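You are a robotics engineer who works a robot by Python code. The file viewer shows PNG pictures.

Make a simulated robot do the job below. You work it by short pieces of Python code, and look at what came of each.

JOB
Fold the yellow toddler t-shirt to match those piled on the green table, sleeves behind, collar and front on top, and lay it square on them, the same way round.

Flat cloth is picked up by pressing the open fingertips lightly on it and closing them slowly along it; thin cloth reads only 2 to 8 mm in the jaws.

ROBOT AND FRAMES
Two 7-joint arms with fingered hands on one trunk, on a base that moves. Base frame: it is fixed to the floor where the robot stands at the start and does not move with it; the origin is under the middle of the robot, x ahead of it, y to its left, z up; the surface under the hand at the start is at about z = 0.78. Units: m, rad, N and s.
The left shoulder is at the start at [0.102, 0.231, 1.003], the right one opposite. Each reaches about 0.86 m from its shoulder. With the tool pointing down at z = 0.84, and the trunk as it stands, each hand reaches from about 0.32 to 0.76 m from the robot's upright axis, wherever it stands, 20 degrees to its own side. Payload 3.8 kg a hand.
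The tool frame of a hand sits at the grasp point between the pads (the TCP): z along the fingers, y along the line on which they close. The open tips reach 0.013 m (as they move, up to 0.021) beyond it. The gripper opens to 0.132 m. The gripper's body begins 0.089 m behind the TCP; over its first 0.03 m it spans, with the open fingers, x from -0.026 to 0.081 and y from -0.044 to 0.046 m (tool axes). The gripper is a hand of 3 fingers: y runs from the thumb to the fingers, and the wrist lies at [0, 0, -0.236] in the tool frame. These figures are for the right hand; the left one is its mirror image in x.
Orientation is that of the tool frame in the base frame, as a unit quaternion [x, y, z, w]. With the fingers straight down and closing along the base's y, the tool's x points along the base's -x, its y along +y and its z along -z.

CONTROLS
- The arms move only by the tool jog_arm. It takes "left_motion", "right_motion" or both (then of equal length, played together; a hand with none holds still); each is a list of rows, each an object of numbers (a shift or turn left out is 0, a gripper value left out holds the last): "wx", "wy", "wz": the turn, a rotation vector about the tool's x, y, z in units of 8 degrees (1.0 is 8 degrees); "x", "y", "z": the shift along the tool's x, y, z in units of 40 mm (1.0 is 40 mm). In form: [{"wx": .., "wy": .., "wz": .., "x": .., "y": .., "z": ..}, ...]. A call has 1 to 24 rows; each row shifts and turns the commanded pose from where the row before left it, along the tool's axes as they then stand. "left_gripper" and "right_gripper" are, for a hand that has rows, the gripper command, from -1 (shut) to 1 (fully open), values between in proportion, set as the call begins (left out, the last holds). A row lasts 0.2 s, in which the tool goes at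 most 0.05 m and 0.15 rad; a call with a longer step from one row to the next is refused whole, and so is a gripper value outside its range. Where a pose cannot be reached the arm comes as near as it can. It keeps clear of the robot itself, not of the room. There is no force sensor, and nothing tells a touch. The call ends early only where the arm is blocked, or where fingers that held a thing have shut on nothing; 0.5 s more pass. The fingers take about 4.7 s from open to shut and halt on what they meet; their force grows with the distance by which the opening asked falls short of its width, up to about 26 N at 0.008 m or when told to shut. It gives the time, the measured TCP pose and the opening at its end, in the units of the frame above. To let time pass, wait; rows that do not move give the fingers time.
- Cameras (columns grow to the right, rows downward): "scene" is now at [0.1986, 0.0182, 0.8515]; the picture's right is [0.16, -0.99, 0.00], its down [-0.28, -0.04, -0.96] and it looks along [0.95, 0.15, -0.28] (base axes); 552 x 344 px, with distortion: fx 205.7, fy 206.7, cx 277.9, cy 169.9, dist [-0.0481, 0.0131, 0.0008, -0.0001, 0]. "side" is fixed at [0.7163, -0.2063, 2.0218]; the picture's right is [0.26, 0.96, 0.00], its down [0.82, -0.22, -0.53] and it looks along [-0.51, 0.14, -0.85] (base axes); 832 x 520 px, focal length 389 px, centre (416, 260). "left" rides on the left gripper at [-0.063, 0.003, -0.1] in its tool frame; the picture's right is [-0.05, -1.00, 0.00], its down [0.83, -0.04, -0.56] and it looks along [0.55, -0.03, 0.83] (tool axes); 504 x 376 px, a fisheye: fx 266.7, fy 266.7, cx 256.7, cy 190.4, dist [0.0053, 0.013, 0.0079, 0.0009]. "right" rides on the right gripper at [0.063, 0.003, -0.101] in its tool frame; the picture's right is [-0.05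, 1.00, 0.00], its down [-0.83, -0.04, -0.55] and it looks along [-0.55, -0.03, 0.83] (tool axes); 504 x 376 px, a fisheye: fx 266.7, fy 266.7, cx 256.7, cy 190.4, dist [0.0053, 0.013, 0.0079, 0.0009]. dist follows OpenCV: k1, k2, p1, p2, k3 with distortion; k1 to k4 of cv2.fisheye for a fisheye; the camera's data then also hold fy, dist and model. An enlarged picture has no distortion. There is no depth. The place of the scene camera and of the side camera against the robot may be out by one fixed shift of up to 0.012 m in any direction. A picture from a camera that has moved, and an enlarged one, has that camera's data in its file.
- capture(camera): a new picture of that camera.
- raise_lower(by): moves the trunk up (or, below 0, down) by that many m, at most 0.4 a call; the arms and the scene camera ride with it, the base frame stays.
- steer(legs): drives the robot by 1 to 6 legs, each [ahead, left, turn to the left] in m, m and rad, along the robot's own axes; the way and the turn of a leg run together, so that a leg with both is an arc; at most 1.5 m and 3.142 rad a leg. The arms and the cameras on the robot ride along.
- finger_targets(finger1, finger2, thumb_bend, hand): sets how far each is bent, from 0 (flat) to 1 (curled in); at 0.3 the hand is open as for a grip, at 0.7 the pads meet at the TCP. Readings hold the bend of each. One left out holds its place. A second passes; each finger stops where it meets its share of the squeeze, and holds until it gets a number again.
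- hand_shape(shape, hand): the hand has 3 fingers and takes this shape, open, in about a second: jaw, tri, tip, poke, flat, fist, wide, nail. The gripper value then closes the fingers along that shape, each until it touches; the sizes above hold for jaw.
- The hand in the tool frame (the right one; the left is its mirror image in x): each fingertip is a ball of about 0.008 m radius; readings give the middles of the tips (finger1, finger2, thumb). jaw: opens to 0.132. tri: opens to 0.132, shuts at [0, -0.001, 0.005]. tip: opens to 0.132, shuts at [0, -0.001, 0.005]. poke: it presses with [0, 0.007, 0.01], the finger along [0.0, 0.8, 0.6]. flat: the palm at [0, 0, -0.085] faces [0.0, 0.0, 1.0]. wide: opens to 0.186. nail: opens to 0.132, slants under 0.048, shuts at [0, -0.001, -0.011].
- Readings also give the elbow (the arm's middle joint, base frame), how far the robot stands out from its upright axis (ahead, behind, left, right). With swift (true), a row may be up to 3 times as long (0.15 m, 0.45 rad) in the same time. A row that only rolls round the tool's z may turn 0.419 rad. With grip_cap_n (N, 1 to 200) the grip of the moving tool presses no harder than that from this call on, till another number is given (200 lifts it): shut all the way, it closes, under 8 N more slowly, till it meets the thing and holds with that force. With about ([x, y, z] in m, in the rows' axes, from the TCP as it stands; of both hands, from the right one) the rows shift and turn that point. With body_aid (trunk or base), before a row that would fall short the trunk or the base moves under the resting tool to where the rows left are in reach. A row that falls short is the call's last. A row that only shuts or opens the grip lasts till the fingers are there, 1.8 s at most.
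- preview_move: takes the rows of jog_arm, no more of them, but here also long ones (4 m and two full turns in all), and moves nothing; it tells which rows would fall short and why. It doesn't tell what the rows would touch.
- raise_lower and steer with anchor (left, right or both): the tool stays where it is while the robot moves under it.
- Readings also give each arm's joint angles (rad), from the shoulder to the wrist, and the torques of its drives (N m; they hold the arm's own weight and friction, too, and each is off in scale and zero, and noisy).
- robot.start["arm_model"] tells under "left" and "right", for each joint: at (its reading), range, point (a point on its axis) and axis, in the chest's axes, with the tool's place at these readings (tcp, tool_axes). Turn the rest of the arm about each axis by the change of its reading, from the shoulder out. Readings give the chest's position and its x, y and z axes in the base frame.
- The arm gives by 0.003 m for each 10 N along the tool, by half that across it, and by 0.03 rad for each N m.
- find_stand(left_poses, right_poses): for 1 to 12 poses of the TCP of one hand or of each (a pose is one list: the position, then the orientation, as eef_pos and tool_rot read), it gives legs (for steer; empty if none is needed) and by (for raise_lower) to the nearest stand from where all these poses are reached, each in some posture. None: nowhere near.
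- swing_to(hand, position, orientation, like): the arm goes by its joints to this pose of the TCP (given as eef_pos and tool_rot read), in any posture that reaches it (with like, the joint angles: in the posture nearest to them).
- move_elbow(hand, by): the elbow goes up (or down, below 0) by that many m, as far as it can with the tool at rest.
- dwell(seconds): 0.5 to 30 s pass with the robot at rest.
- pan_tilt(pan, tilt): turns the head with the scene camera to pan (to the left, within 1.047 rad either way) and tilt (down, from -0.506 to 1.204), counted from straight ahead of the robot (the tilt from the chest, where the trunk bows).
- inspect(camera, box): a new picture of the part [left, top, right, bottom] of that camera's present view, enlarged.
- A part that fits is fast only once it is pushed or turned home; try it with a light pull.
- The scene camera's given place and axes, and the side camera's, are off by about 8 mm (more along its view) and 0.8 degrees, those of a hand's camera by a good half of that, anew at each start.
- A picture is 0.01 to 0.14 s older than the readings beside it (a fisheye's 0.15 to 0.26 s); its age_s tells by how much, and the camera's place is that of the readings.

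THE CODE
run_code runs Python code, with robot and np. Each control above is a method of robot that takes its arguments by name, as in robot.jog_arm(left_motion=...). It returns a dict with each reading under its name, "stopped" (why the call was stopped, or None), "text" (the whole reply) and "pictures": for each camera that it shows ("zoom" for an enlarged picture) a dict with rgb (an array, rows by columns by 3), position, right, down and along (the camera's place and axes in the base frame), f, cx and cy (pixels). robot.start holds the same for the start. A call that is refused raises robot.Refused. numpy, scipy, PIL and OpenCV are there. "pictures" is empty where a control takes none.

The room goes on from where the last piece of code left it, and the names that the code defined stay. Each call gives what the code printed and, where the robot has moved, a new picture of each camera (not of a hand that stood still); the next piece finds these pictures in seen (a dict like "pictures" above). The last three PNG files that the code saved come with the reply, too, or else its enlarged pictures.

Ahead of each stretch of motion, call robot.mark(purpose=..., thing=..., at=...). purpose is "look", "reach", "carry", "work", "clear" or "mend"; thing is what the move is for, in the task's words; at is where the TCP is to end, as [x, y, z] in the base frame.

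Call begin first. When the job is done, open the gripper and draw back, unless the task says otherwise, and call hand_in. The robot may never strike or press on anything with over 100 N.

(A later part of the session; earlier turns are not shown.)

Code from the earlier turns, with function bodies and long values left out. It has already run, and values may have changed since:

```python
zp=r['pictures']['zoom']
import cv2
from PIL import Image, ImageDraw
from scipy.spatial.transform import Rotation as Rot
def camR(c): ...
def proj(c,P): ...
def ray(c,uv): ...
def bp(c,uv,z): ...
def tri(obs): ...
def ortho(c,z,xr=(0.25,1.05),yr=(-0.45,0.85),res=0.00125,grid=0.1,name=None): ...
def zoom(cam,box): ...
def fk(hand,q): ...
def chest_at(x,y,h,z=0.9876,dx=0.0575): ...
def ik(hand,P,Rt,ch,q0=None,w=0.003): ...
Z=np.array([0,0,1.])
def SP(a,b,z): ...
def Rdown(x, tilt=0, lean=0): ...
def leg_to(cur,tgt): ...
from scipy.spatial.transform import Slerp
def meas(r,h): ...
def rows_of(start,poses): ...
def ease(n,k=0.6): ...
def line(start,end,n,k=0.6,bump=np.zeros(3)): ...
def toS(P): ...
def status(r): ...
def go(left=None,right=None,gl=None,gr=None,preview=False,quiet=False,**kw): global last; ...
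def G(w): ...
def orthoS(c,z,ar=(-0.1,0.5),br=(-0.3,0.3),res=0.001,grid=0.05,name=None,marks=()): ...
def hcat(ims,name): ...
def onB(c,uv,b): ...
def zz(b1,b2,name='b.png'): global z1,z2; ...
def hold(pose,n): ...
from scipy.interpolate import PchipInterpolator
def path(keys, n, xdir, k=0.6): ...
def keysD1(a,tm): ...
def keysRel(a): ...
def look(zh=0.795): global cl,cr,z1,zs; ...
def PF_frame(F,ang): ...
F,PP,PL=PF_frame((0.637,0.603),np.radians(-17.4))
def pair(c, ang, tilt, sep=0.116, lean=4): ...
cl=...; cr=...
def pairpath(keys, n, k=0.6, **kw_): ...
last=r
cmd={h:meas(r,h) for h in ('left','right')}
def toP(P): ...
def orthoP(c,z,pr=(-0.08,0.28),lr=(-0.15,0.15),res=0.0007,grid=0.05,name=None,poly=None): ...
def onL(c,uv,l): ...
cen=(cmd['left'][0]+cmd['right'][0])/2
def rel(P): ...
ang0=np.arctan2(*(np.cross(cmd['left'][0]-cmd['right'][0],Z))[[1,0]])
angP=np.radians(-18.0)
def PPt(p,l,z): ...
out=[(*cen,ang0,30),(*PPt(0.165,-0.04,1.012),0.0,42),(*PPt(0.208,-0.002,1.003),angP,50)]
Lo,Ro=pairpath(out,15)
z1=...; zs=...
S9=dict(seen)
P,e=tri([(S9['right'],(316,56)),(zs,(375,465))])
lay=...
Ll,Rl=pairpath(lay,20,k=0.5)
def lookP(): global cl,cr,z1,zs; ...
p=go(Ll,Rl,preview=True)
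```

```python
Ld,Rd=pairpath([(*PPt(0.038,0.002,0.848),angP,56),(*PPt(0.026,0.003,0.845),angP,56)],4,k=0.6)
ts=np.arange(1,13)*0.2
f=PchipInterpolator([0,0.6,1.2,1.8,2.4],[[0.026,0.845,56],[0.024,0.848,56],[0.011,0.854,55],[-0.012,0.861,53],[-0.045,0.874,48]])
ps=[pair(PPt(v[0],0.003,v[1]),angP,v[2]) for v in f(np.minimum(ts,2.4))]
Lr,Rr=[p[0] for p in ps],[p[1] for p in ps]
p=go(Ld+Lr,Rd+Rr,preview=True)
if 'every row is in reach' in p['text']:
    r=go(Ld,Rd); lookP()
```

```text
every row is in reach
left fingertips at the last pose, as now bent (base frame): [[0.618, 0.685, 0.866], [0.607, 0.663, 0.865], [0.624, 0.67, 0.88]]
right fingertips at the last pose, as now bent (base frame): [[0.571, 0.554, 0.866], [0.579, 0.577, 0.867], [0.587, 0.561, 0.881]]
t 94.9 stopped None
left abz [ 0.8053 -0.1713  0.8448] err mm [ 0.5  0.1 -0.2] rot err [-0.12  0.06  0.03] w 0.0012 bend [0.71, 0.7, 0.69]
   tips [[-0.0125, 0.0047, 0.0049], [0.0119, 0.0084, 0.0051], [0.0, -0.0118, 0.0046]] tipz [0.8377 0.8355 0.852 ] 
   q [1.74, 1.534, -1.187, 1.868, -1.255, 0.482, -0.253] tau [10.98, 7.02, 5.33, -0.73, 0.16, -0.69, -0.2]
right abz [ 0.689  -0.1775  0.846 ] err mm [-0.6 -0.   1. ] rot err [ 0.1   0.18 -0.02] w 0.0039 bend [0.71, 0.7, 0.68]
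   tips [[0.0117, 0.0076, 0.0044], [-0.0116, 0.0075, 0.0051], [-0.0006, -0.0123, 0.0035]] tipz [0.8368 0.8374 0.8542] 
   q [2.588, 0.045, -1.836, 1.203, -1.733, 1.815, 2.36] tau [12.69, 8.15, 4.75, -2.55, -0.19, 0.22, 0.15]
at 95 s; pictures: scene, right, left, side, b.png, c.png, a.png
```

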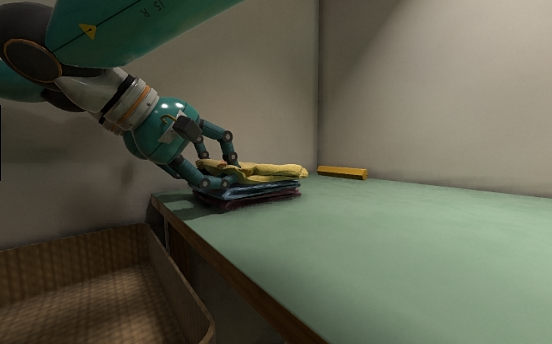

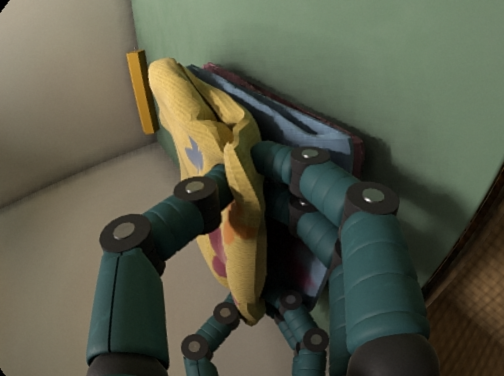

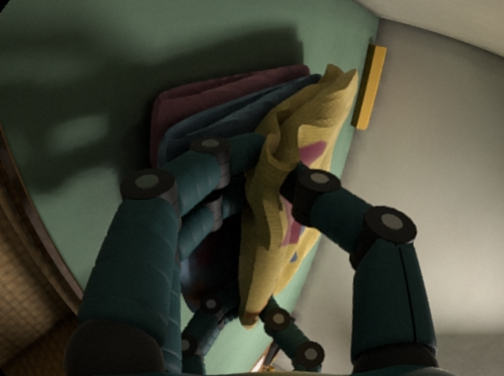

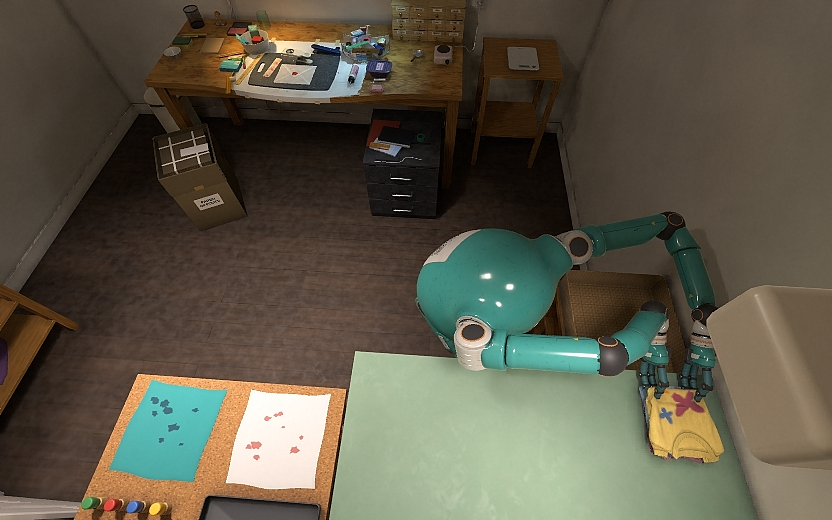

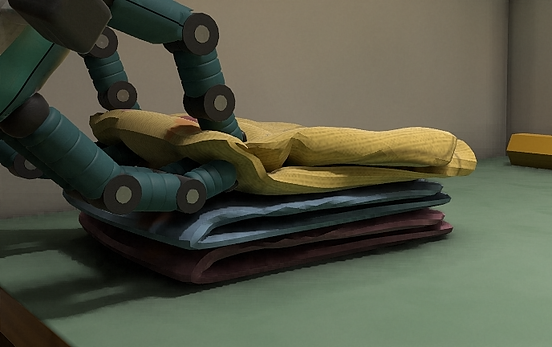

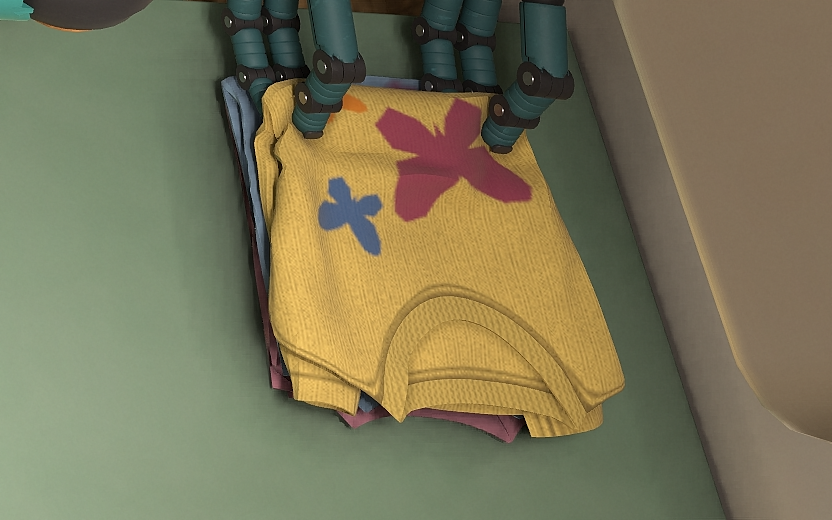

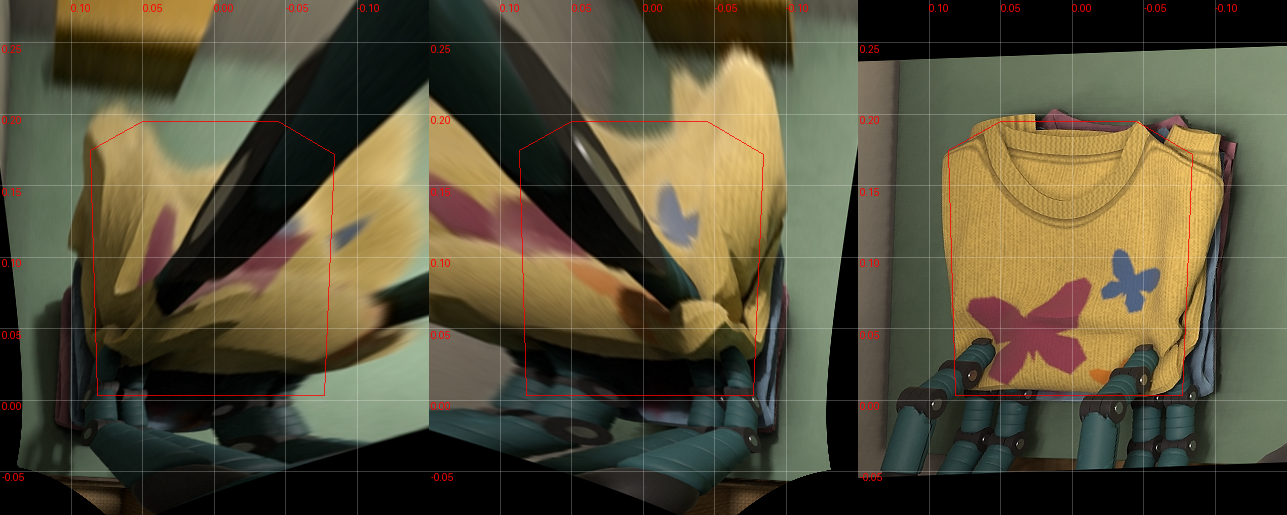

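```python
f=PchipInterpolator([0,0.4,0.8,1.2,1.8,2.4,3.2],[[0.026,0.845,56],[0.0275,0.851,55],[0.024,0.856,54],[0.013,0.860,53],[-0.012,0.866,51],[-0.042,0.880,47],[-0.07,0.915,42]])
ts=np.minimum(np.arange(1,17)*0.2,3.2)
ps=[pair(PPt(v[0],0.003,v[1]),angP,v[2]) for v in f(ts)]
Lr,Rr=[p[0] for p in ps],[p[1] for p in ps]
p=go(Lr,Rr,preview=True)
if 'every row is in reach' in p['text']:
    robot.mark(purpose='clear',thing='yellow t-shirt on the pile',at=Lr[-1][0].tolist())
    r=go(Lr,Rr,G(0.07),G(0.07)); lookP()
```

```text
every row is in reach
left fingertips at the last pose, as now bent (base frame): [[0.593, 0.692, 0.907], [0.582, 0.671, 0.906], [0.601, 0.677, 0.919]]
right fingertips at the last pose, as now bent (base frame): [[0.547, 0.561, 0.908], [0.554, 0.584, 0.908], [0.564, 0.569, 0.921]]
t 98.7 stopped None
left abz [ 0.808  -0.268   0.9151] err mm [-0.4 -0.3  0.1] rot err [-0.03 -0.04  0.25] w 0.0685 bend [0.49, 0.49, 0.49]
   tips [[-0.0119, 0.0435, 0.006], [0.012, 0.0429, 0.0054], [0.0, -0.0438, 0.0042]] tipz [0.8809 0.883  0.9413] 
   q [1.871, 1.758, -1.072, 1.934, -1.105, 0.937, -0.23] tau [9.24, 5.42, 4.87, -1.84, 0.23, -0.53, -0.15]
right abz [ 0.6924 -0.2742  0.916 ] err mm [-1.3  0.3  1. ] rot err [ 0.02  0.29 -0.01] w 0.0695 bend [0.49, 0.49, 0.49]
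   tips [[0.0123, 0.0426, 0.0053], [-0.012, 0.0429, 0.0049], [0.0005, -0.0444, 0.005]] tipz [0.8831 0.8844 0.9418] 
   q [2.714, -0.012, -1.588, 1.037, -1.56, 1.887, 2.279] tau [12.66, 10.92, 4.55, -2.64, -0.41, 0.37, 0.12]
at 99 s; pictures: scene, right, left, side, b.png, c.png, a.png
```

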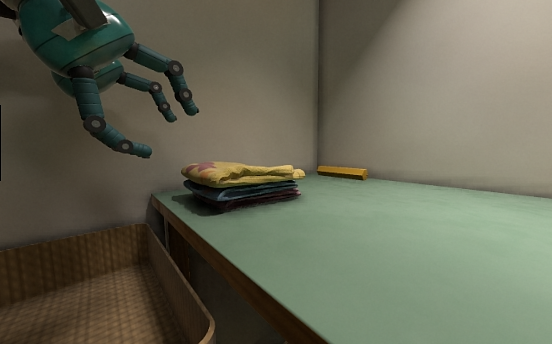

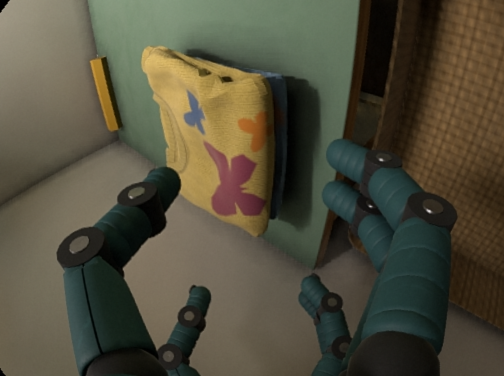

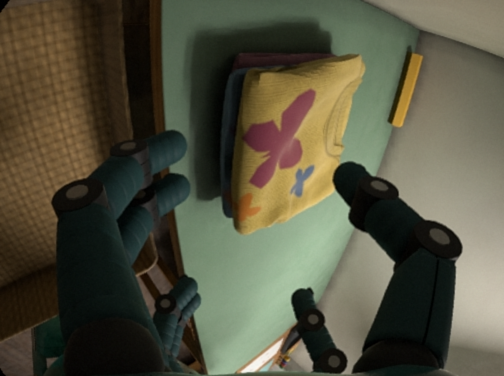

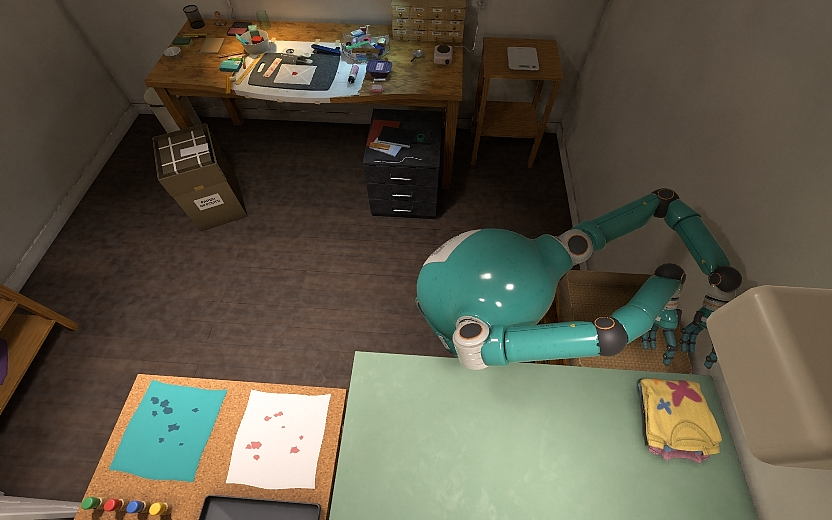

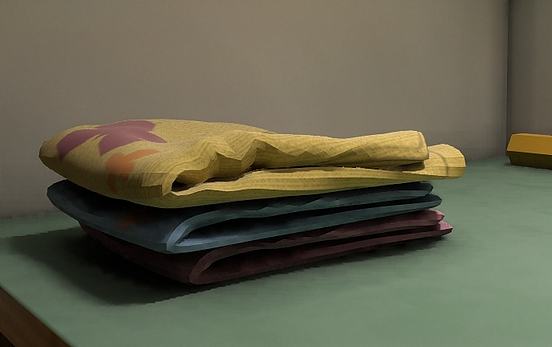

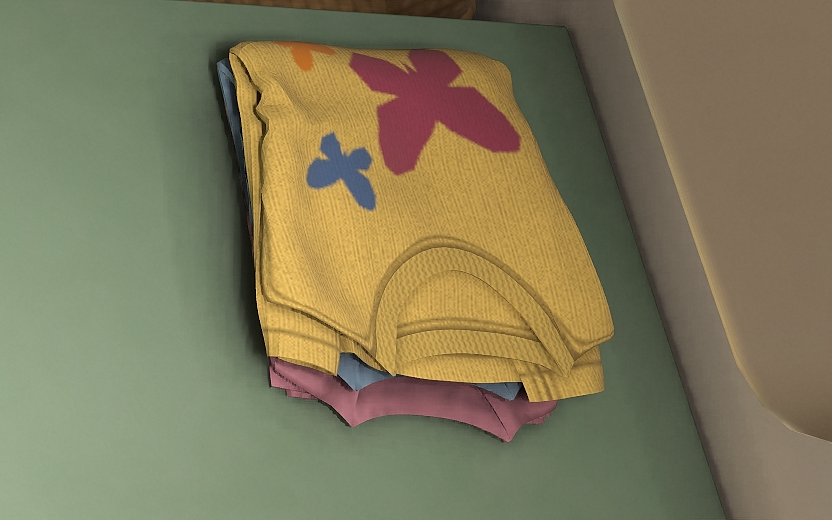

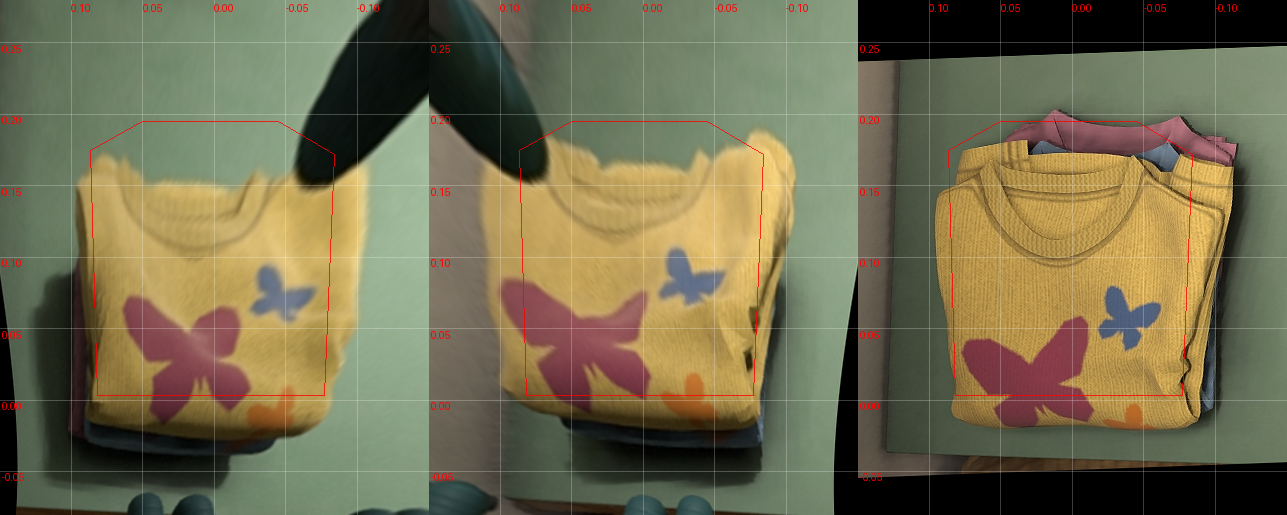

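```python
S10=dict(seen); zs10=zs; z110=z1
print('blue before',[toP(bp(zp,u,0.812))[:2] for u in [(223,85),(370,417),(527,424)]])
print('blue now   ',[toP(bp(zs,u,0.812))[:2] for u in [(217,63),(356,392),(513,399)]])
print('red before',[toP(bp(zp,u,0.796))[:2] for u in [(355,429),(512,443),(272,387)]])
print('red now   ',[toP(bp(zs,u,0.796))[:2] for u in [(353,427),(510,442),(270,386)]])
print('yellow top',[toP(bp(zs,u,0.842))[:2] for u in [(232,47),(508,62),(613,335),(570,371),(394,377),(262,300)]])
print('yellow hem',[toP(bp(zs,u,0.828))[:2] for u in [(268,357),(338,375),(528,402),(604,391)]])
m=cv2.inRange(cv2.cvtColor(zs['rgb'],cv2.COLOR_RGB2HSV),(15,110,70),(32,255,255)); m[:30]=0
cs,_=cv2.findContours(cv2.morphologyEx(m,cv2.MORPH_CLOSE,np.ones((9,9),np.uint8)),cv2.RETR_EXTERNAL,cv2.CHAIN_APPROX_SIMPLE)
c=cv2.convexHull(max(cs,key=cv2.contourArea))[:,0]
Q=np.array([toP(bp(zs,tuple(u),0.835))[:2] for u in c],np.float32); print('yellow rect',cv2.minAreaRect(Q),cv2.contourArea(Q))
Qb=np.array([toP(bp(zp,u,0.81))[:2] for u in [(223,85),(350,78),(478,92),(520,215),(570,390),(527,424),(370,417),(284,381),(255,240)]],np.float32); print('blue rect before',cv2.minAreaRect(Qb),cv2.contourArea(cv2.convexHull(Qb)))
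za=zoom('left',[205,30,385,250]); zb=zoom('right',[130,30,310,250]); hcat([Image.fromarray(za['rgb']),Image.fromarray(zb['rgb'])],'a.png')
```

```text
blue before [array([ 0.0014, -0.082 ]), array([ 0.191 , -0.0462]), array([0.1913, 0.0448])]
blue now    [array([-0.0125, -0.0822]), array([ 0.1779, -0.0504]), array([0.1783, 0.0412])]
red before [array([ 0.1961, -0.0477]), array([0.2001, 0.0429]), array([ 0.1751, -0.0907])]
red now    [array([ 0.195 , -0.0486]), array([0.1997, 0.0419]), array([ 0.1746, -0.0918])]
yellow top [array([-0.0147, -0.0866]), array([-0.0116,  0.0848]), array([0.1455, 0.0918]), array([0.1657, 0.0597]), array([ 0.1726, -0.0433]), array([ 0.1339, -0.1084])]
yellow hem [array([ 0.1628, -0.1058]), array([ 0.171 , -0.0674]), array([0.1814, 0.0389]), array([0.1739, 0.0853])]
yellow rect ((0.07637821137905121, 0.0007850676774978638), (0.2073395699262619, 0.20313885807991028), 84.80313110351562) 0.037841259637676324
blue rect before ((0.09300048649311066, -0.0024216249585151672), (0.16784244775772095, 0.1992778331041336), 87.31838989257812) 0.03163045392281133
at 99 s; pictures: a.png
```

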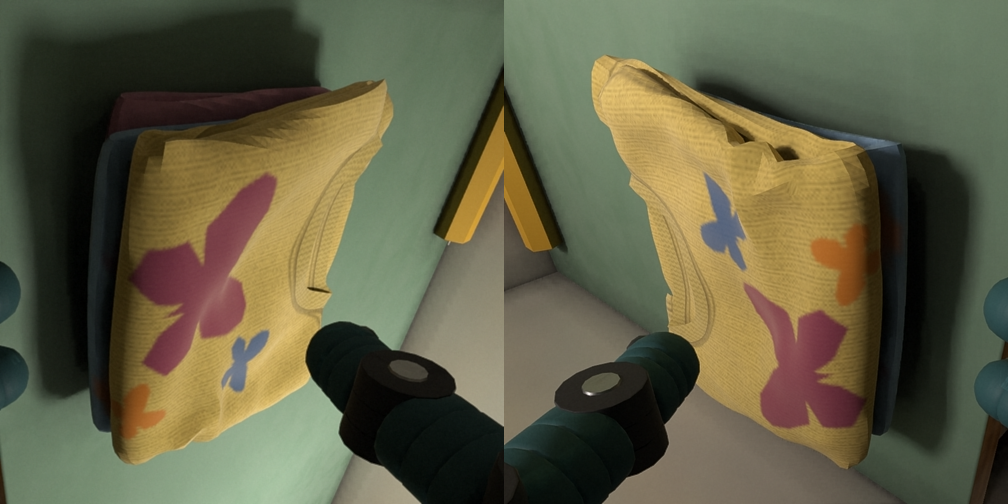

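```python
zr2=zoom('right',[125,30,215,120]); zl2=zoom('left',[295,35,385,125]); zsc2=zoom('scene',[240,150,320,205]); zs2=zoom('side',[635,420,730,470])
hcat([Image.fromarray(zl2['rgb']),Image.fromarray(zr2['rgb'])],'a.png'); Image.fromarray(zsc2['rgb']).save('b.png'); Image.fromarray(zs2['rgb']).save('c.png')
```

```text
at 99 s; pictures: a.png, b.png, c.png
```

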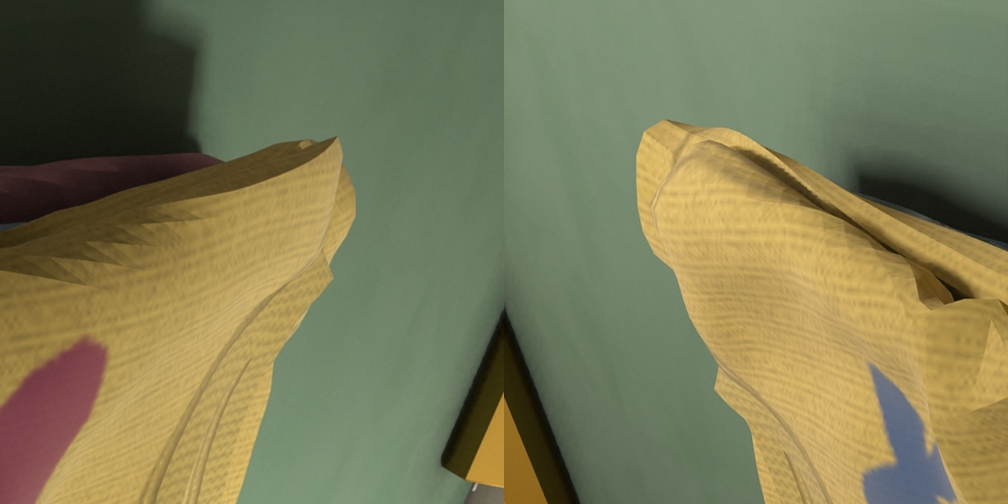

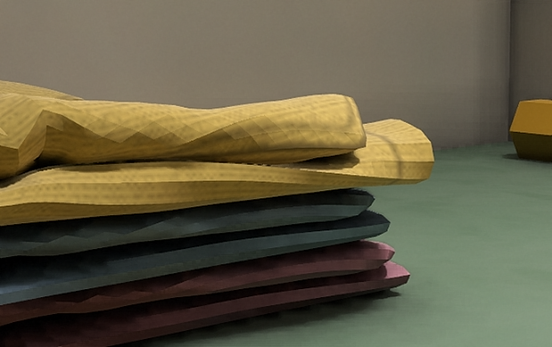

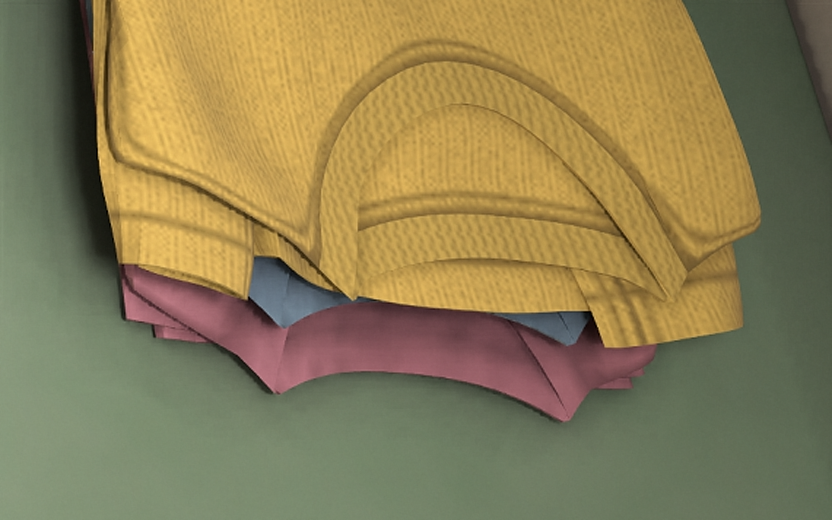

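```python
def t2(*o): P,e=tri(list(o)); return toP(P),np.round(e,4)
print('red lower corner  side+scene',t2((zs2,(123,319)),(zsc2,(409,277))))
print('blue lower corner scene',onL(zsc2,(389,223),-0.094), 'blue upper',onL(zsc2,(373,198),-0.088))
print('hem R side+scene',t2((zs2,(119,263)),(zsc2,(431,178))),'side+right',t2((zs2,(119,263)),(zr2,(162,121))))
print('shoulder R side+scene',t2((zs2,(112,158)),(zsc2,(365,145))),'side+right',t2((zs2,(112,158)),(zr2,(198,136))))
print('shoulder L side+left',t2((zs2,(760,222)),(zl2,(338,137))))
print('neck L side+left',t2((zs2,(667,300)),(zl2,(333,279))),'neck R side+right',t2((zs2,(354,299)),(zr2,(210,390))))
print('blue fly',t2((zs,(341,172)),(S10['left'],(302,180)),(S10['right'],(195,112))))
print('pink',t2((zs,(432,103)),(S10['left'],(277,141)),(S10['right'],(231,184))))
for z in (0.83,0.84,0.85):
    print(z,'L corner by left cam',toP(bp(zl2,(338,137),z)),'R shoulder by right cam',toP(bp(zr2,(198,136),z)),'hemR',toP(bp(zr2,(162,121),z-0.012)))
```

```text
red lower corner  side+scene (array([ 0.1768, -0.0914,  0.7833]), array([0.0063, 0.0063]))
blue lower corner scene [ 0.1718 -0.094   0.7993] blue upper [ 0.1706 -0.088   0.8071]
hem R side+scene (array([ 0.1654, -0.1085,  0.8198]), array([0.0071, 0.0071])) side+right (array([ 0.1635, -0.107 ,  0.8347]), array([0.0023, 0.0023]))
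shoulder R side+scene (array([ 0.1359, -0.1078,  0.8321]), array([0.0063, 0.0063])) side+right (array([ 0.1337, -0.1049,  0.8419]), array([0.0021, 0.0021]))
shoulder L side+left (array([0.1456, 0.0954, 0.8418]), array([0.0025, 0.0025]))
neck L side+left (array([0.1693, 0.0602, 0.8393]), array([0.0032, 0.0032])) neck R side+right (array([ 0.1716, -0.0404,  0.8405]), array([0.0014, 0.0014]))
blue fly (array([ 0.0636, -0.0404,  0.8481]), array([0.0045, 0.0038, 0.0031]))
pink (array([0.0191, 0.0242, 0.8502]), array([0.0016, 0.0042, 0.0049]))
0.83 L corner by left cam [0.1727 0.0943 0.83  ] R shoulder by right cam [ 0.1587 -0.1013  0.83  ] hemR [ 0.1998 -0.1029  0.818 ]
0.84 L corner by left cam [0.1526 0.0966 0.84  ] R shoulder by right cam [ 0.1395 -0.1027  0.84  ] hemR [ 0.1795 -0.1041  0.828 ]
0.85 L corner by left cam [0.1326 0.099  0.85  ] R shoulder by right cam [ 0.1203 -0.1041  0.85  ] hemR [ 0.1593 -0.1053  0.838 ]
at 99 s; pictures: none, as the robot has not moved
```

```python
for z in (0.80,0.806):
    print(z,'left cam',[toP(bp(za,u,z))[:2] for u in [(98,160),(93,250),(91,340),(92,415)]])
    print(z,'right cam',[toP(bp(zb,u,z))[:2] for u in [(400,150),(398,250),(393,340),(385,428)]])
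print('blue near corner scene',onL(z110,(166,245),-0.08),'table',onL(z110,(190,287),-0.08),'red corner',onL(z110,(188,279),-0.08), 'yellow corner',onL(z110,(162,195),-0.085))
print('wall foot',[toP(bp(zs,u,0.781))[:2] for u in [(567,27),(640,270),(725,518)]])
for h in ('left','right'):
    p,R=meas(last,h); print(h,[toP(p+R@np.array(t)) for t in last[h+'_fingertips']])
z1=zoom('scene',[170,150,250,220]); Image.fromarray(z1['rgb']).save('b.png')
```

```text
0.8 left cam [array([-0.0007,  0.0697]), array([-0.0048,  0.0302]), array([-0.0079, -0.0191]), array([-0.0093, -0.0713])]
0.8 right cam [array([-0.0024, -0.0692]), array([-0.0016, -0.0244]), array([0.0014, 0.0277]), array([0.0078, 0.096 ])]
0.806 left cam [array([-0.0051,  0.0717]), array([-0.0091,  0.0335]), array([-0.0121, -0.0142]), array([-0.0134, -0.0647])]
0.806 right cam [array([-0.0068, -0.0709]), array([-0.0061, -0.0277]), array([-0.0031,  0.0228]), array([0.0031, 0.0889])]
blue near corner scene [-0.0015 -0.08    0.7979] table [ 0.0099 -0.08    0.776 ] red corner [ 0.009 -0.08   0.78 ] yellow corner [-0.0053 -0.085   0.8218]
wall foot [array([-0.0534,  0.1753]), array([0.0982, 0.1661]), array([0.2338, 0.164 ])]
left [array([-0.0974,  0.0722,  0.8809]), array([-0.0986,  0.0484,  0.883 ]), array([-0.0344,  0.0601,  0.9413])]
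right [array([-0.0997, -0.0668,  0.8831]), array([-0.1011, -0.0425,  0.8844]), array([-0.0354, -0.0556,  0.9418])]
at 99 s; pictures: b.png
```

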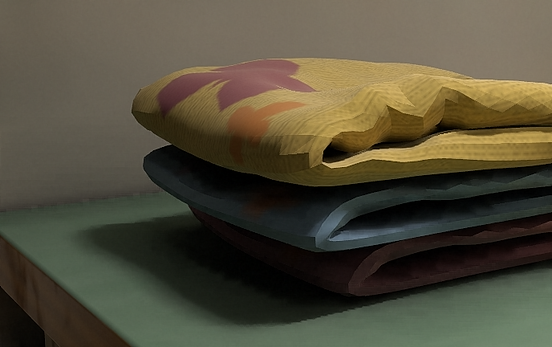

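```python
print(onL(z1,(143,162),0.08),onL(z1,(314,238),-0.08),onL(z1,(133,110),0.085))
robot.mark(purpose='mend',thing='pile: push the blue and yellow shirts back square on the red one',at=PPt(0.029,0.055,0.847).tolist())
angQ=np.radians(-17.6)
L,Rr=pairpath([(*PPt(-0.07,0.003,0.915),angP,42),(*PPt(-0.04,0.001,0.866),angQ,47),(*PPt(-0.015,0.0,0.849),angQ,50),(*PPt(0.006,0.0,0.846),angQ,50)],9)
L=[(p+Z*0.003*(i+1)/9,R) for i,(p,R) in enumerate(L)]
p=go(L,Rr,preview=True)
if 'every row is in reach' in p['text']:
    r=go(L,Rr,G(0.085),G(0.085))
    for h in ('left','right'):
        p,R=meas(last,h); print(h,[toP(p+R@np.array(t)) for t in last[h+'_fingertips']])
    z1=zoom('scene',[160,140,260,220]); Image.fromarray(z1['rgb']).save('b.png')
    zr=zoom('right',[240,80,400,240]); zl=zoom('left',[120,80,280,240]); hcat([Image.fromarray(zl['rgb']),Image.fromarray(zr['rgb'])],'a.png')
```

```text
[0.0013 0.08   0.8034] [-0.0018 -0.08    0.7984] [-0.0001  0.085   0.8256]
every row is in reach
left fingertips at the last pose, as now bent (base frame): [[0.642, 0.674, 0.812], [0.633, 0.652, 0.813], [0.69, 0.646, 0.88]]
right fingertips at the last pose, as now bent (base frame): [[0.599, 0.542, 0.81], [0.605, 0.566, 0.811], [0.655, 0.537, 0.878]]
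t 101.0 stopped None
left abz [ 0.8026 -0.1926  0.8493] err mm [-0.5 -0.1  0.3] rot err [ 0.27 -0.08  0.1 ] w 0.0835 bend [0.44, 0.44, 0.45]
   tips [[-0.0119, 0.0503, 0.004], [0.0119, 0.0498, 0.0056], [0.0003, -0.051, 0.0039]] tipz [0.8077 0.808  0.8859] 
   q [1.796, 1.574, -1.194, 1.902, -1.292, 0.613, -0.171] tau [10.85, 6.75, 5.11, -0.47, 0.09, -0.75, -0.13]
right abz [ 0.6877 -0.1974  0.8467] err mm [-0.6  1.   0.7] rot err [ 0.27  0.16 -0.11] w 0.0826 bend [0.44, 0.45, 0.45]
   tips [[0.012, 0.0508, 0.0048], [-0.0125, 0.0497, 0.0052], [-0.0002, -0.0524, 0.0043]] tipz [0.8042 0.806  0.8839] 
   q [2.588, 0.07, -1.763, 1.222, -1.693, 1.799, 2.368] tau [13.43, 9.94, 4.87, -2.04, -0.36, 0.44, 0.21]
left [array([-0.0228,  0.0696,  0.8077]), array([-0.0226,  0.0458,  0.808 ]), array([0.0415, 0.057 , 0.8859])]
right [array([-0.0236, -0.0686,  0.8042]), array([-0.0238, -0.0441,  0.806 ]), array([ 0.0421, -0.0571,  0.8839])]
at 101 s; pictures: scene, right, left, side, b.png, a.png
```

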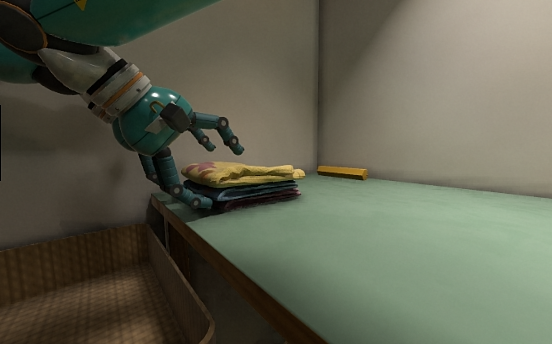

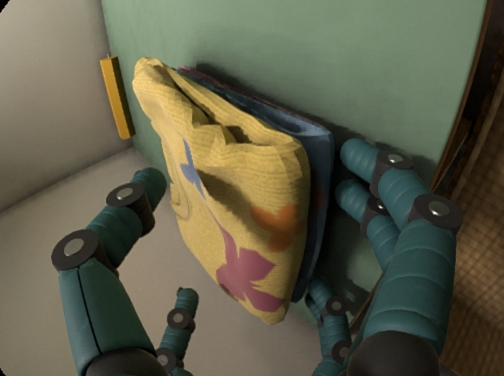

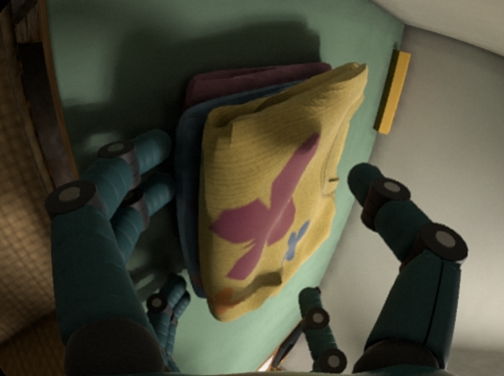

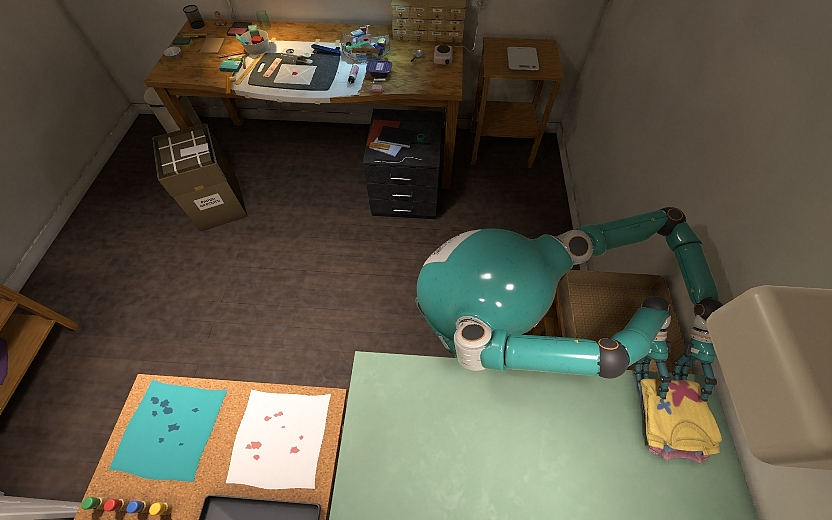

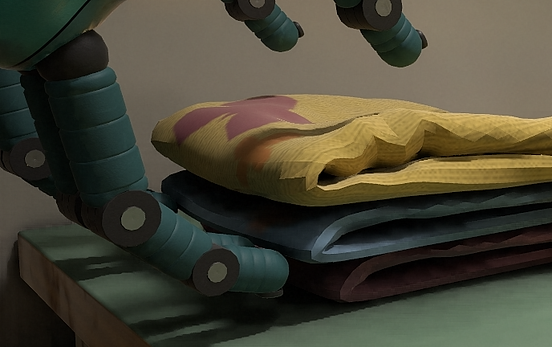

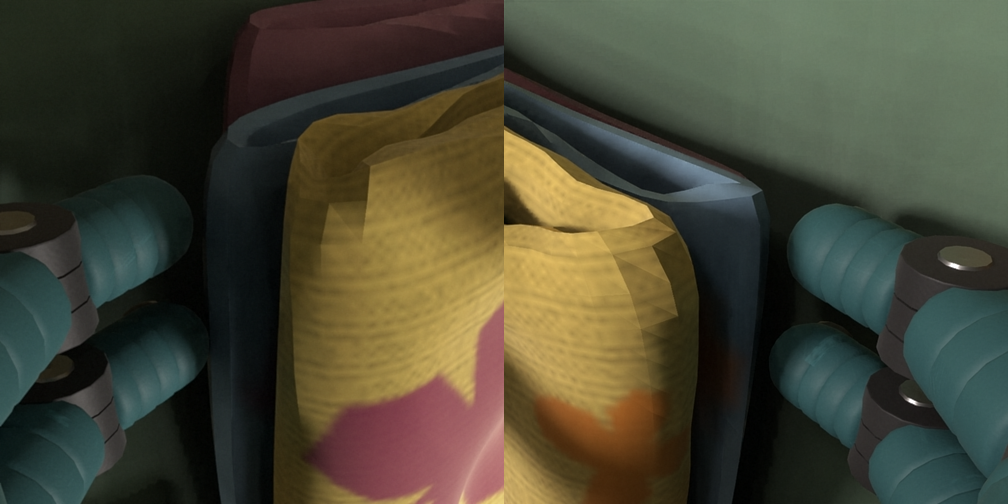

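```python
print('finger',onL(z1,(268,272),-0.069),'blue tip',onL(z1,(311,256),-0.08))
L,Rr=pairpath([(*PPt(0.006,0,0.846),angQ,50),(*PPt(0.0085,0,0.8515),angQ,50),(*PPt(0.014,0,0.8525),angQ,50),(*PPt(0.025,0,0.8525),angQ,50)],8,k=0.4)
L=[(p+Z*0.003,R) for p,R in L]
r=go(L,Rr); lookP()
```

```text
finger [-0.0128 -0.069   0.7908] blue tip [-0.0015 -0.08    0.7967]
t 102.9 stopped None
left abz [ 0.8021 -0.1732  0.8552] err mm [ 0.  -0.  -0.3] rot err [ 0.27 -0.08  0.1 ] w 0.0839 bend [0.44, 0.44, 0.45]
   tips [[-0.0119, 0.051, 0.004], [0.0117, 0.0507, 0.0046], [0.0003, -0.051, 0.0039]] tipz [0.8131 0.8139 0.8918] 
   q [1.827, 1.517, -1.192, 1.857, -1.321, 0.642, -0.136] tau [12.1, 5.8, 5.17, -0.82, 0.06, -0.69, -0.12]
right abz [ 0.6865 -0.1785  0.8537] err mm [-0.8  0.6  1.2] rot err [ 0.33  0.33 -0.18] w 0.0828 bend [0.44, 0.45, 0.45]
   tips [[0.012, 0.0508, 0.0048], [-0.0125, 0.0497, 0.0052], [-0.0002, -0.0524, 0.0043]] tipz [0.8113 0.8131 0.8908] 
   q [2.592, 0.12, -1.768, 1.251, -1.702, 1.789, 2.349] tau [13.8, 9.3, 5.21, -2.13, -0.5, 0.36, 0.14]
at 103 s; pictures: scene, right, left, side, b.png, c.png, a.png
```

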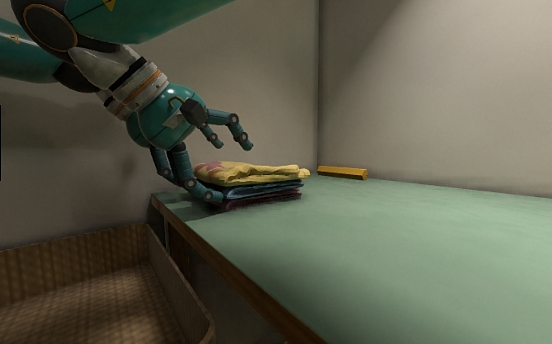

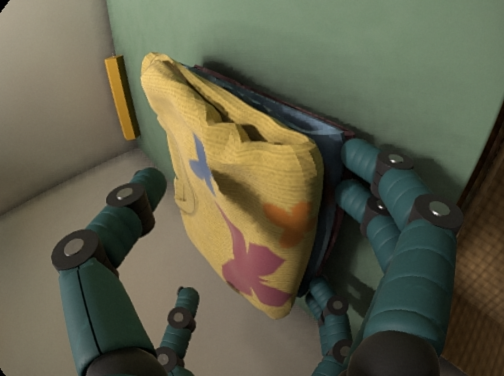

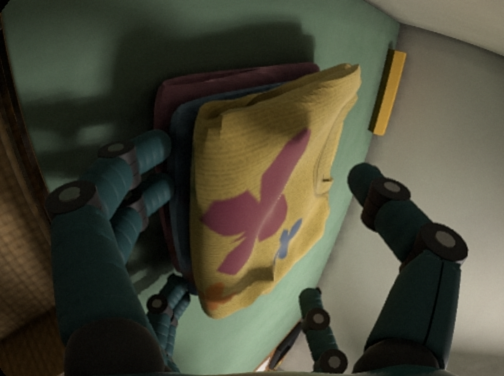

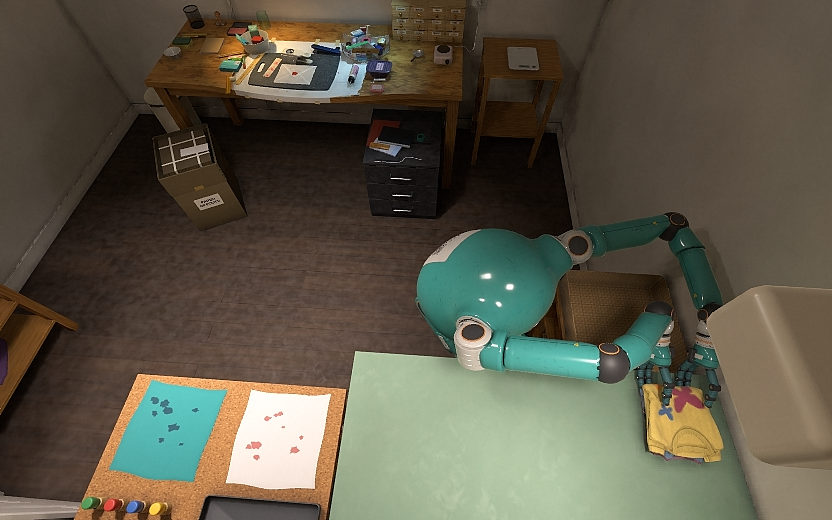

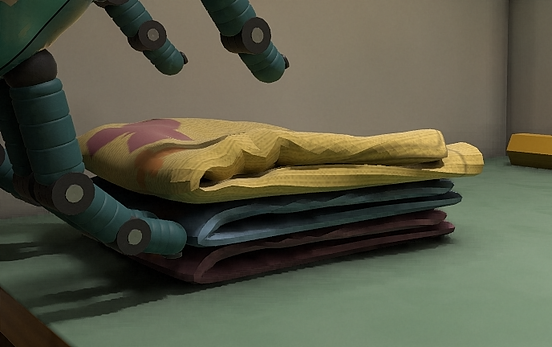

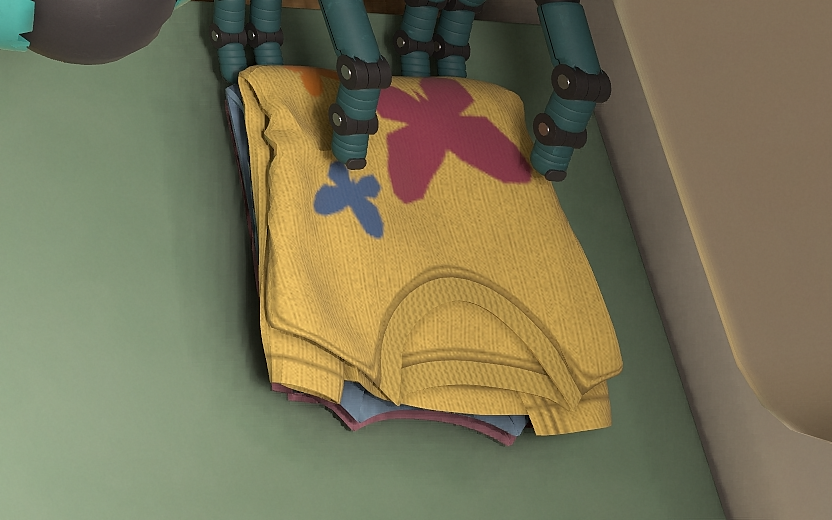

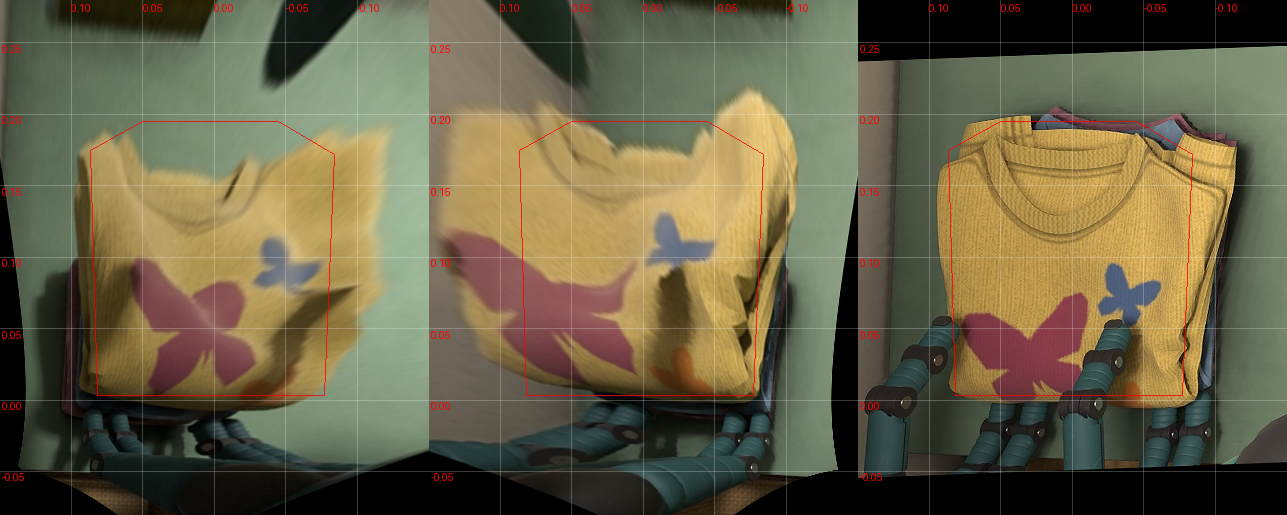

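```python
from scipy.spatial.transform import RotationSpline
def posepath(keys,n,k=0.5):
    Ps=np.array([p for p,_ in keys]); Rs=Rot.from_matrix([R for _,R in keys])
    dr=(Rs[1:]*Rs[:-1].inv()).magnitude()
    d=np.r_[0,np.cumsum(np.hypot(np.linalg.norm(np.diff(Ps,axis=0),axis=1),0.12*dr))]; d/=d[-1]
    s=np.minimum(ease(n,k),1); f=PchipInterpolator(d,Ps); sl=Slerp(d,Rs)
    return [(f(t),sl(t).as_matrix()) for t in s]
def tuck(w,zf,zt,lt=0.022,p=0.138):
    # thumb tip at (p,lt,zt), finger tips at height zf, opening w
    span=w+0.017; t=np.degrees(np.arcsin((zt-zf)/span)); R=Rdown(PP,-t)
    return PPt(p,lt,zt)-R@np.array([0,-(w/2+0.009),0.0045]),R
a0=pair(PPt(0.004,0,0.854),angQ,50); a1=pair(PPt(-0.012,0,0.885),angQ,48); a2=pair(PPt(-0.085,-0.003,0.93),angQ,40)
hov=tuck(0.132,0.838,0.864)
Rmid=Slerp([0,1],Rot.from_matrix([a1[1][1],hov[1]]))([0.35,0.92]).as_matrix()
Rr=posepath([cmd['right'],a0[1],a1[1],(PPt(0.03,-0.075,0.925),Rmid[0]),(hov[0]+0.045*Z-0.008*PL-0.008*PP,Rmid[1]),hov],22)
L=posepath([cmd['left'],(a0[0][0]+0.003*Z,a0[0][1]),(pair(PPt(-0.03,0,0.875),angQ,48)[0]),a2[0]],12); L+=hold(L[-1],10)
for i,(P,R) in enumerate(Rr): print(i,[toP(P+R@np.array(t)).round(3) for t in ([0.012,0.074,0.005],[-0.012,0.074,0.005],[0,-0.075,0.004])])
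p=go(L,Rr,preview=True)
```

```text
0 [array([-0.029, -0.069,  0.792]), array([-0.03 , -0.046,  0.793]), array([ 0.066, -0.058,  0.908])]
1 [array([-0.039, -0.069,  0.793]), array([-0.04 , -0.046,  0.795]), array([ 0.056, -0.058,  0.909])]
2 [array([-0.048, -0.069,  0.801]), array([-0.049, -0.046,  0.802]), array([ 0.048, -0.058,  0.915])]
3 [array([-0.055, -0.069,  0.818]), array([-0.057, -0.046,  0.819]), array([ 0.042, -0.058,  0.931])]
4 [array([-0.057, -0.072,  0.831]), array([-0.059, -0.048,  0.832]), array([ 0.042, -0.055,  0.942])]
5 [array([-0.053, -0.081,  0.843]), array([-0.057, -0.058,  0.843]), array([ 0.047, -0.051,  0.95 ])]
6 [array([-0.044, -0.092,  0.856]), array([-0.051, -0.069,  0.855]), array([ 0.056, -0.048,  0.958])]
7 [array([-0.032, -0.104,  0.867]), array([-0.041, -0.082,  0.866]), array([ 0.066, -0.045,  0.964])]
8 [array([-0.018, -0.114,  0.876]), array([-0.029, -0.093,  0.874]), array([ 0.076, -0.041,  0.966])]
9 [array([-0.004, -0.122,  0.88 ]), array([-0.018, -0.102,  0.878]), array([ 0.084, -0.035,  0.964])]
10 [array([ 0.012, -0.127,  0.883]), array([-0.004, -0.109,  0.88 ]), array([ 0.093, -0.028,  0.96 ])]
11 [array([ 0.032, -0.131,  0.884]), array([ 0.014, -0.115,  0.882]), array([ 0.103, -0.02 ,  0.955])]
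12 [array([ 0.052, -0.133,  0.885]), array([ 0.033, -0.119,  0.883]), array([ 0.114, -0.012,  0.949])]
13 [array([ 0.073, -0.134,  0.886]), array([ 0.052, -0.123,  0.883]), array([ 0.123, -0.005,  0.942])]
14 [array([ 0.093, -0.135,  0.885]), array([ 0.071, -0.125,  0.883]), array([0.131, 0.001, 0.935])]
15 [array([ 0.11 , -0.134,  0.884]), array([ 0.087, -0.127,  0.882]), array([0.136, 0.006, 0.927])]
16 [array([ 0.124, -0.134,  0.882]), array([ 0.101, -0.129,  0.88 ]), array([0.139, 0.01 , 0.92 ])]
17 [array([ 0.135, -0.133,  0.879]), array([ 0.111, -0.13 ,  0.878]), array([0.139, 0.013, 0.912])]
18 [array([ 0.141, -0.131,  0.871]), array([ 0.117, -0.129,  0.87 ]), array([0.139, 0.015, 0.902])]
19 [array([ 0.145, -0.129,  0.859]), array([ 0.121, -0.127,  0.859]), array([0.14 , 0.018, 0.888])]
20 [array([ 0.148, -0.126,  0.847]), array([ 0.124, -0.126,  0.847]), array([0.139, 0.02 , 0.875])]
21 [array([ 0.15 , -0.125,  0.838]), array([ 0.126, -0.125,  0.838]), array([0.138, 0.022, 0.864])]
every row is in reach
left fingertips at the last pose, as now bent (base frame): [[0.543, 0.702, 0.893], [0.534, 0.68, 0.894], [0.612, 0.668, 0.96]]
right fingertips at the last pose, as now bent (base frame): [[0.749, 0.462, 0.842], [0.726, 0.469, 0.842], [0.768, 0.561, 0.861]]
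at 103 s; pictures: scene, side
```

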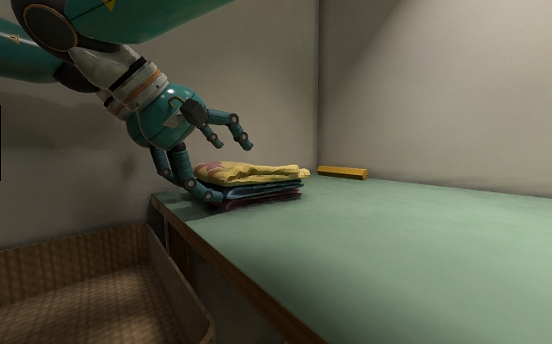

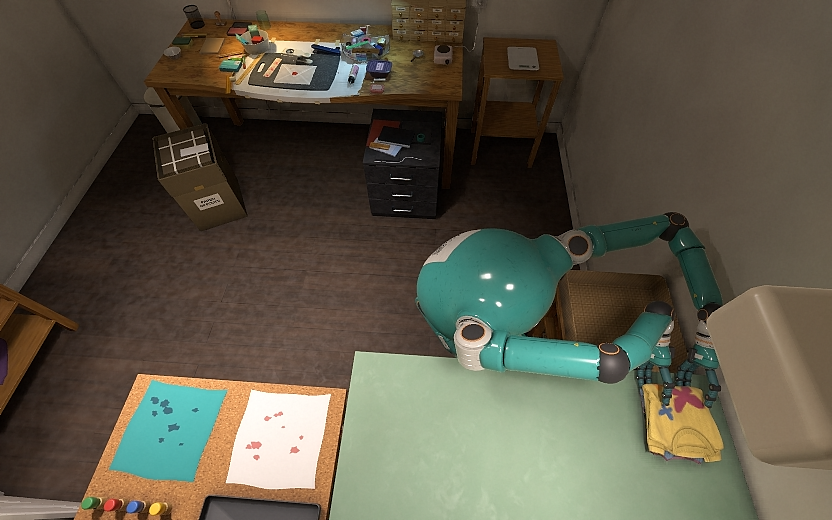

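```python
robot.mark(purpose='mend',thing='yellow t-shirt: tuck in the wide shoulder edge',at=tuck(0.10,0.833,0.85)[0].tolist())
r=go(L,Rr,1,1)
def lookT():
    global z1,zs,zr
    p,R=meas(last,'right'); print([toP(p+R@np.array(t)) for t in last['right_fingertips']])
    z1=zoom('scene',[215,135,335,215]); Image.fromarray(z1['rgb']).save('b.png')
    zs=zoom('side',[620,370,740,480]); Image.fromarray(zs['rgb']).save('c.png')
lookT()
```

```text
t 107.7 stopped None
left abz [ 0.8031 -0.2834  0.93  ] err mm [-0.1  0.3  0. ] rot err [-0.14 -0.26  0.22] w 0.132 bend [0.3, 0.3, 0.3]
   tips [[-0.0129, 0.0739, 0.0048], [0.012, 0.0736, 0.005], [-0.0008, -0.0754, 0.0034]] tipz [0.8779 0.8793 0.9761] 
   q [1.901, 1.792, -1.049, 1.951, -1.086, 1.009, -0.206] tau [8.56, 5.18, 4.65, -1.82, 0.21, -0.55, -0.18]
right abz [ 0.688  -0.0644  0.8555] err mm [-0.   0.4  0.2] rot err [ 0.07  0.14 -0.02] w 0.132 bend [0.3, 0.3, 0.3]
   tips [[0.0123, 0.0742, 0.0059], [-0.0117, 0.0751, 0.0045], [0.0003, -0.0753, 0.0039]] tipz [0.8367 0.838  0.8648] 
   q [2.325, 0.675, -1.421, 1.196, -1.393, 1.452, 0.269] tau [16.39, 6.42, 7.27, -1.07, -0.06, -0.24, 0.13]
[array([ 0.1501, -0.1243,  0.8367]), array([ 0.1261, -0.1254,  0.838 ]), array([0.1382, 0.0225, 0.8648])]
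at 108 s; pictures: scene, right, left, side, b.png, c.png
```

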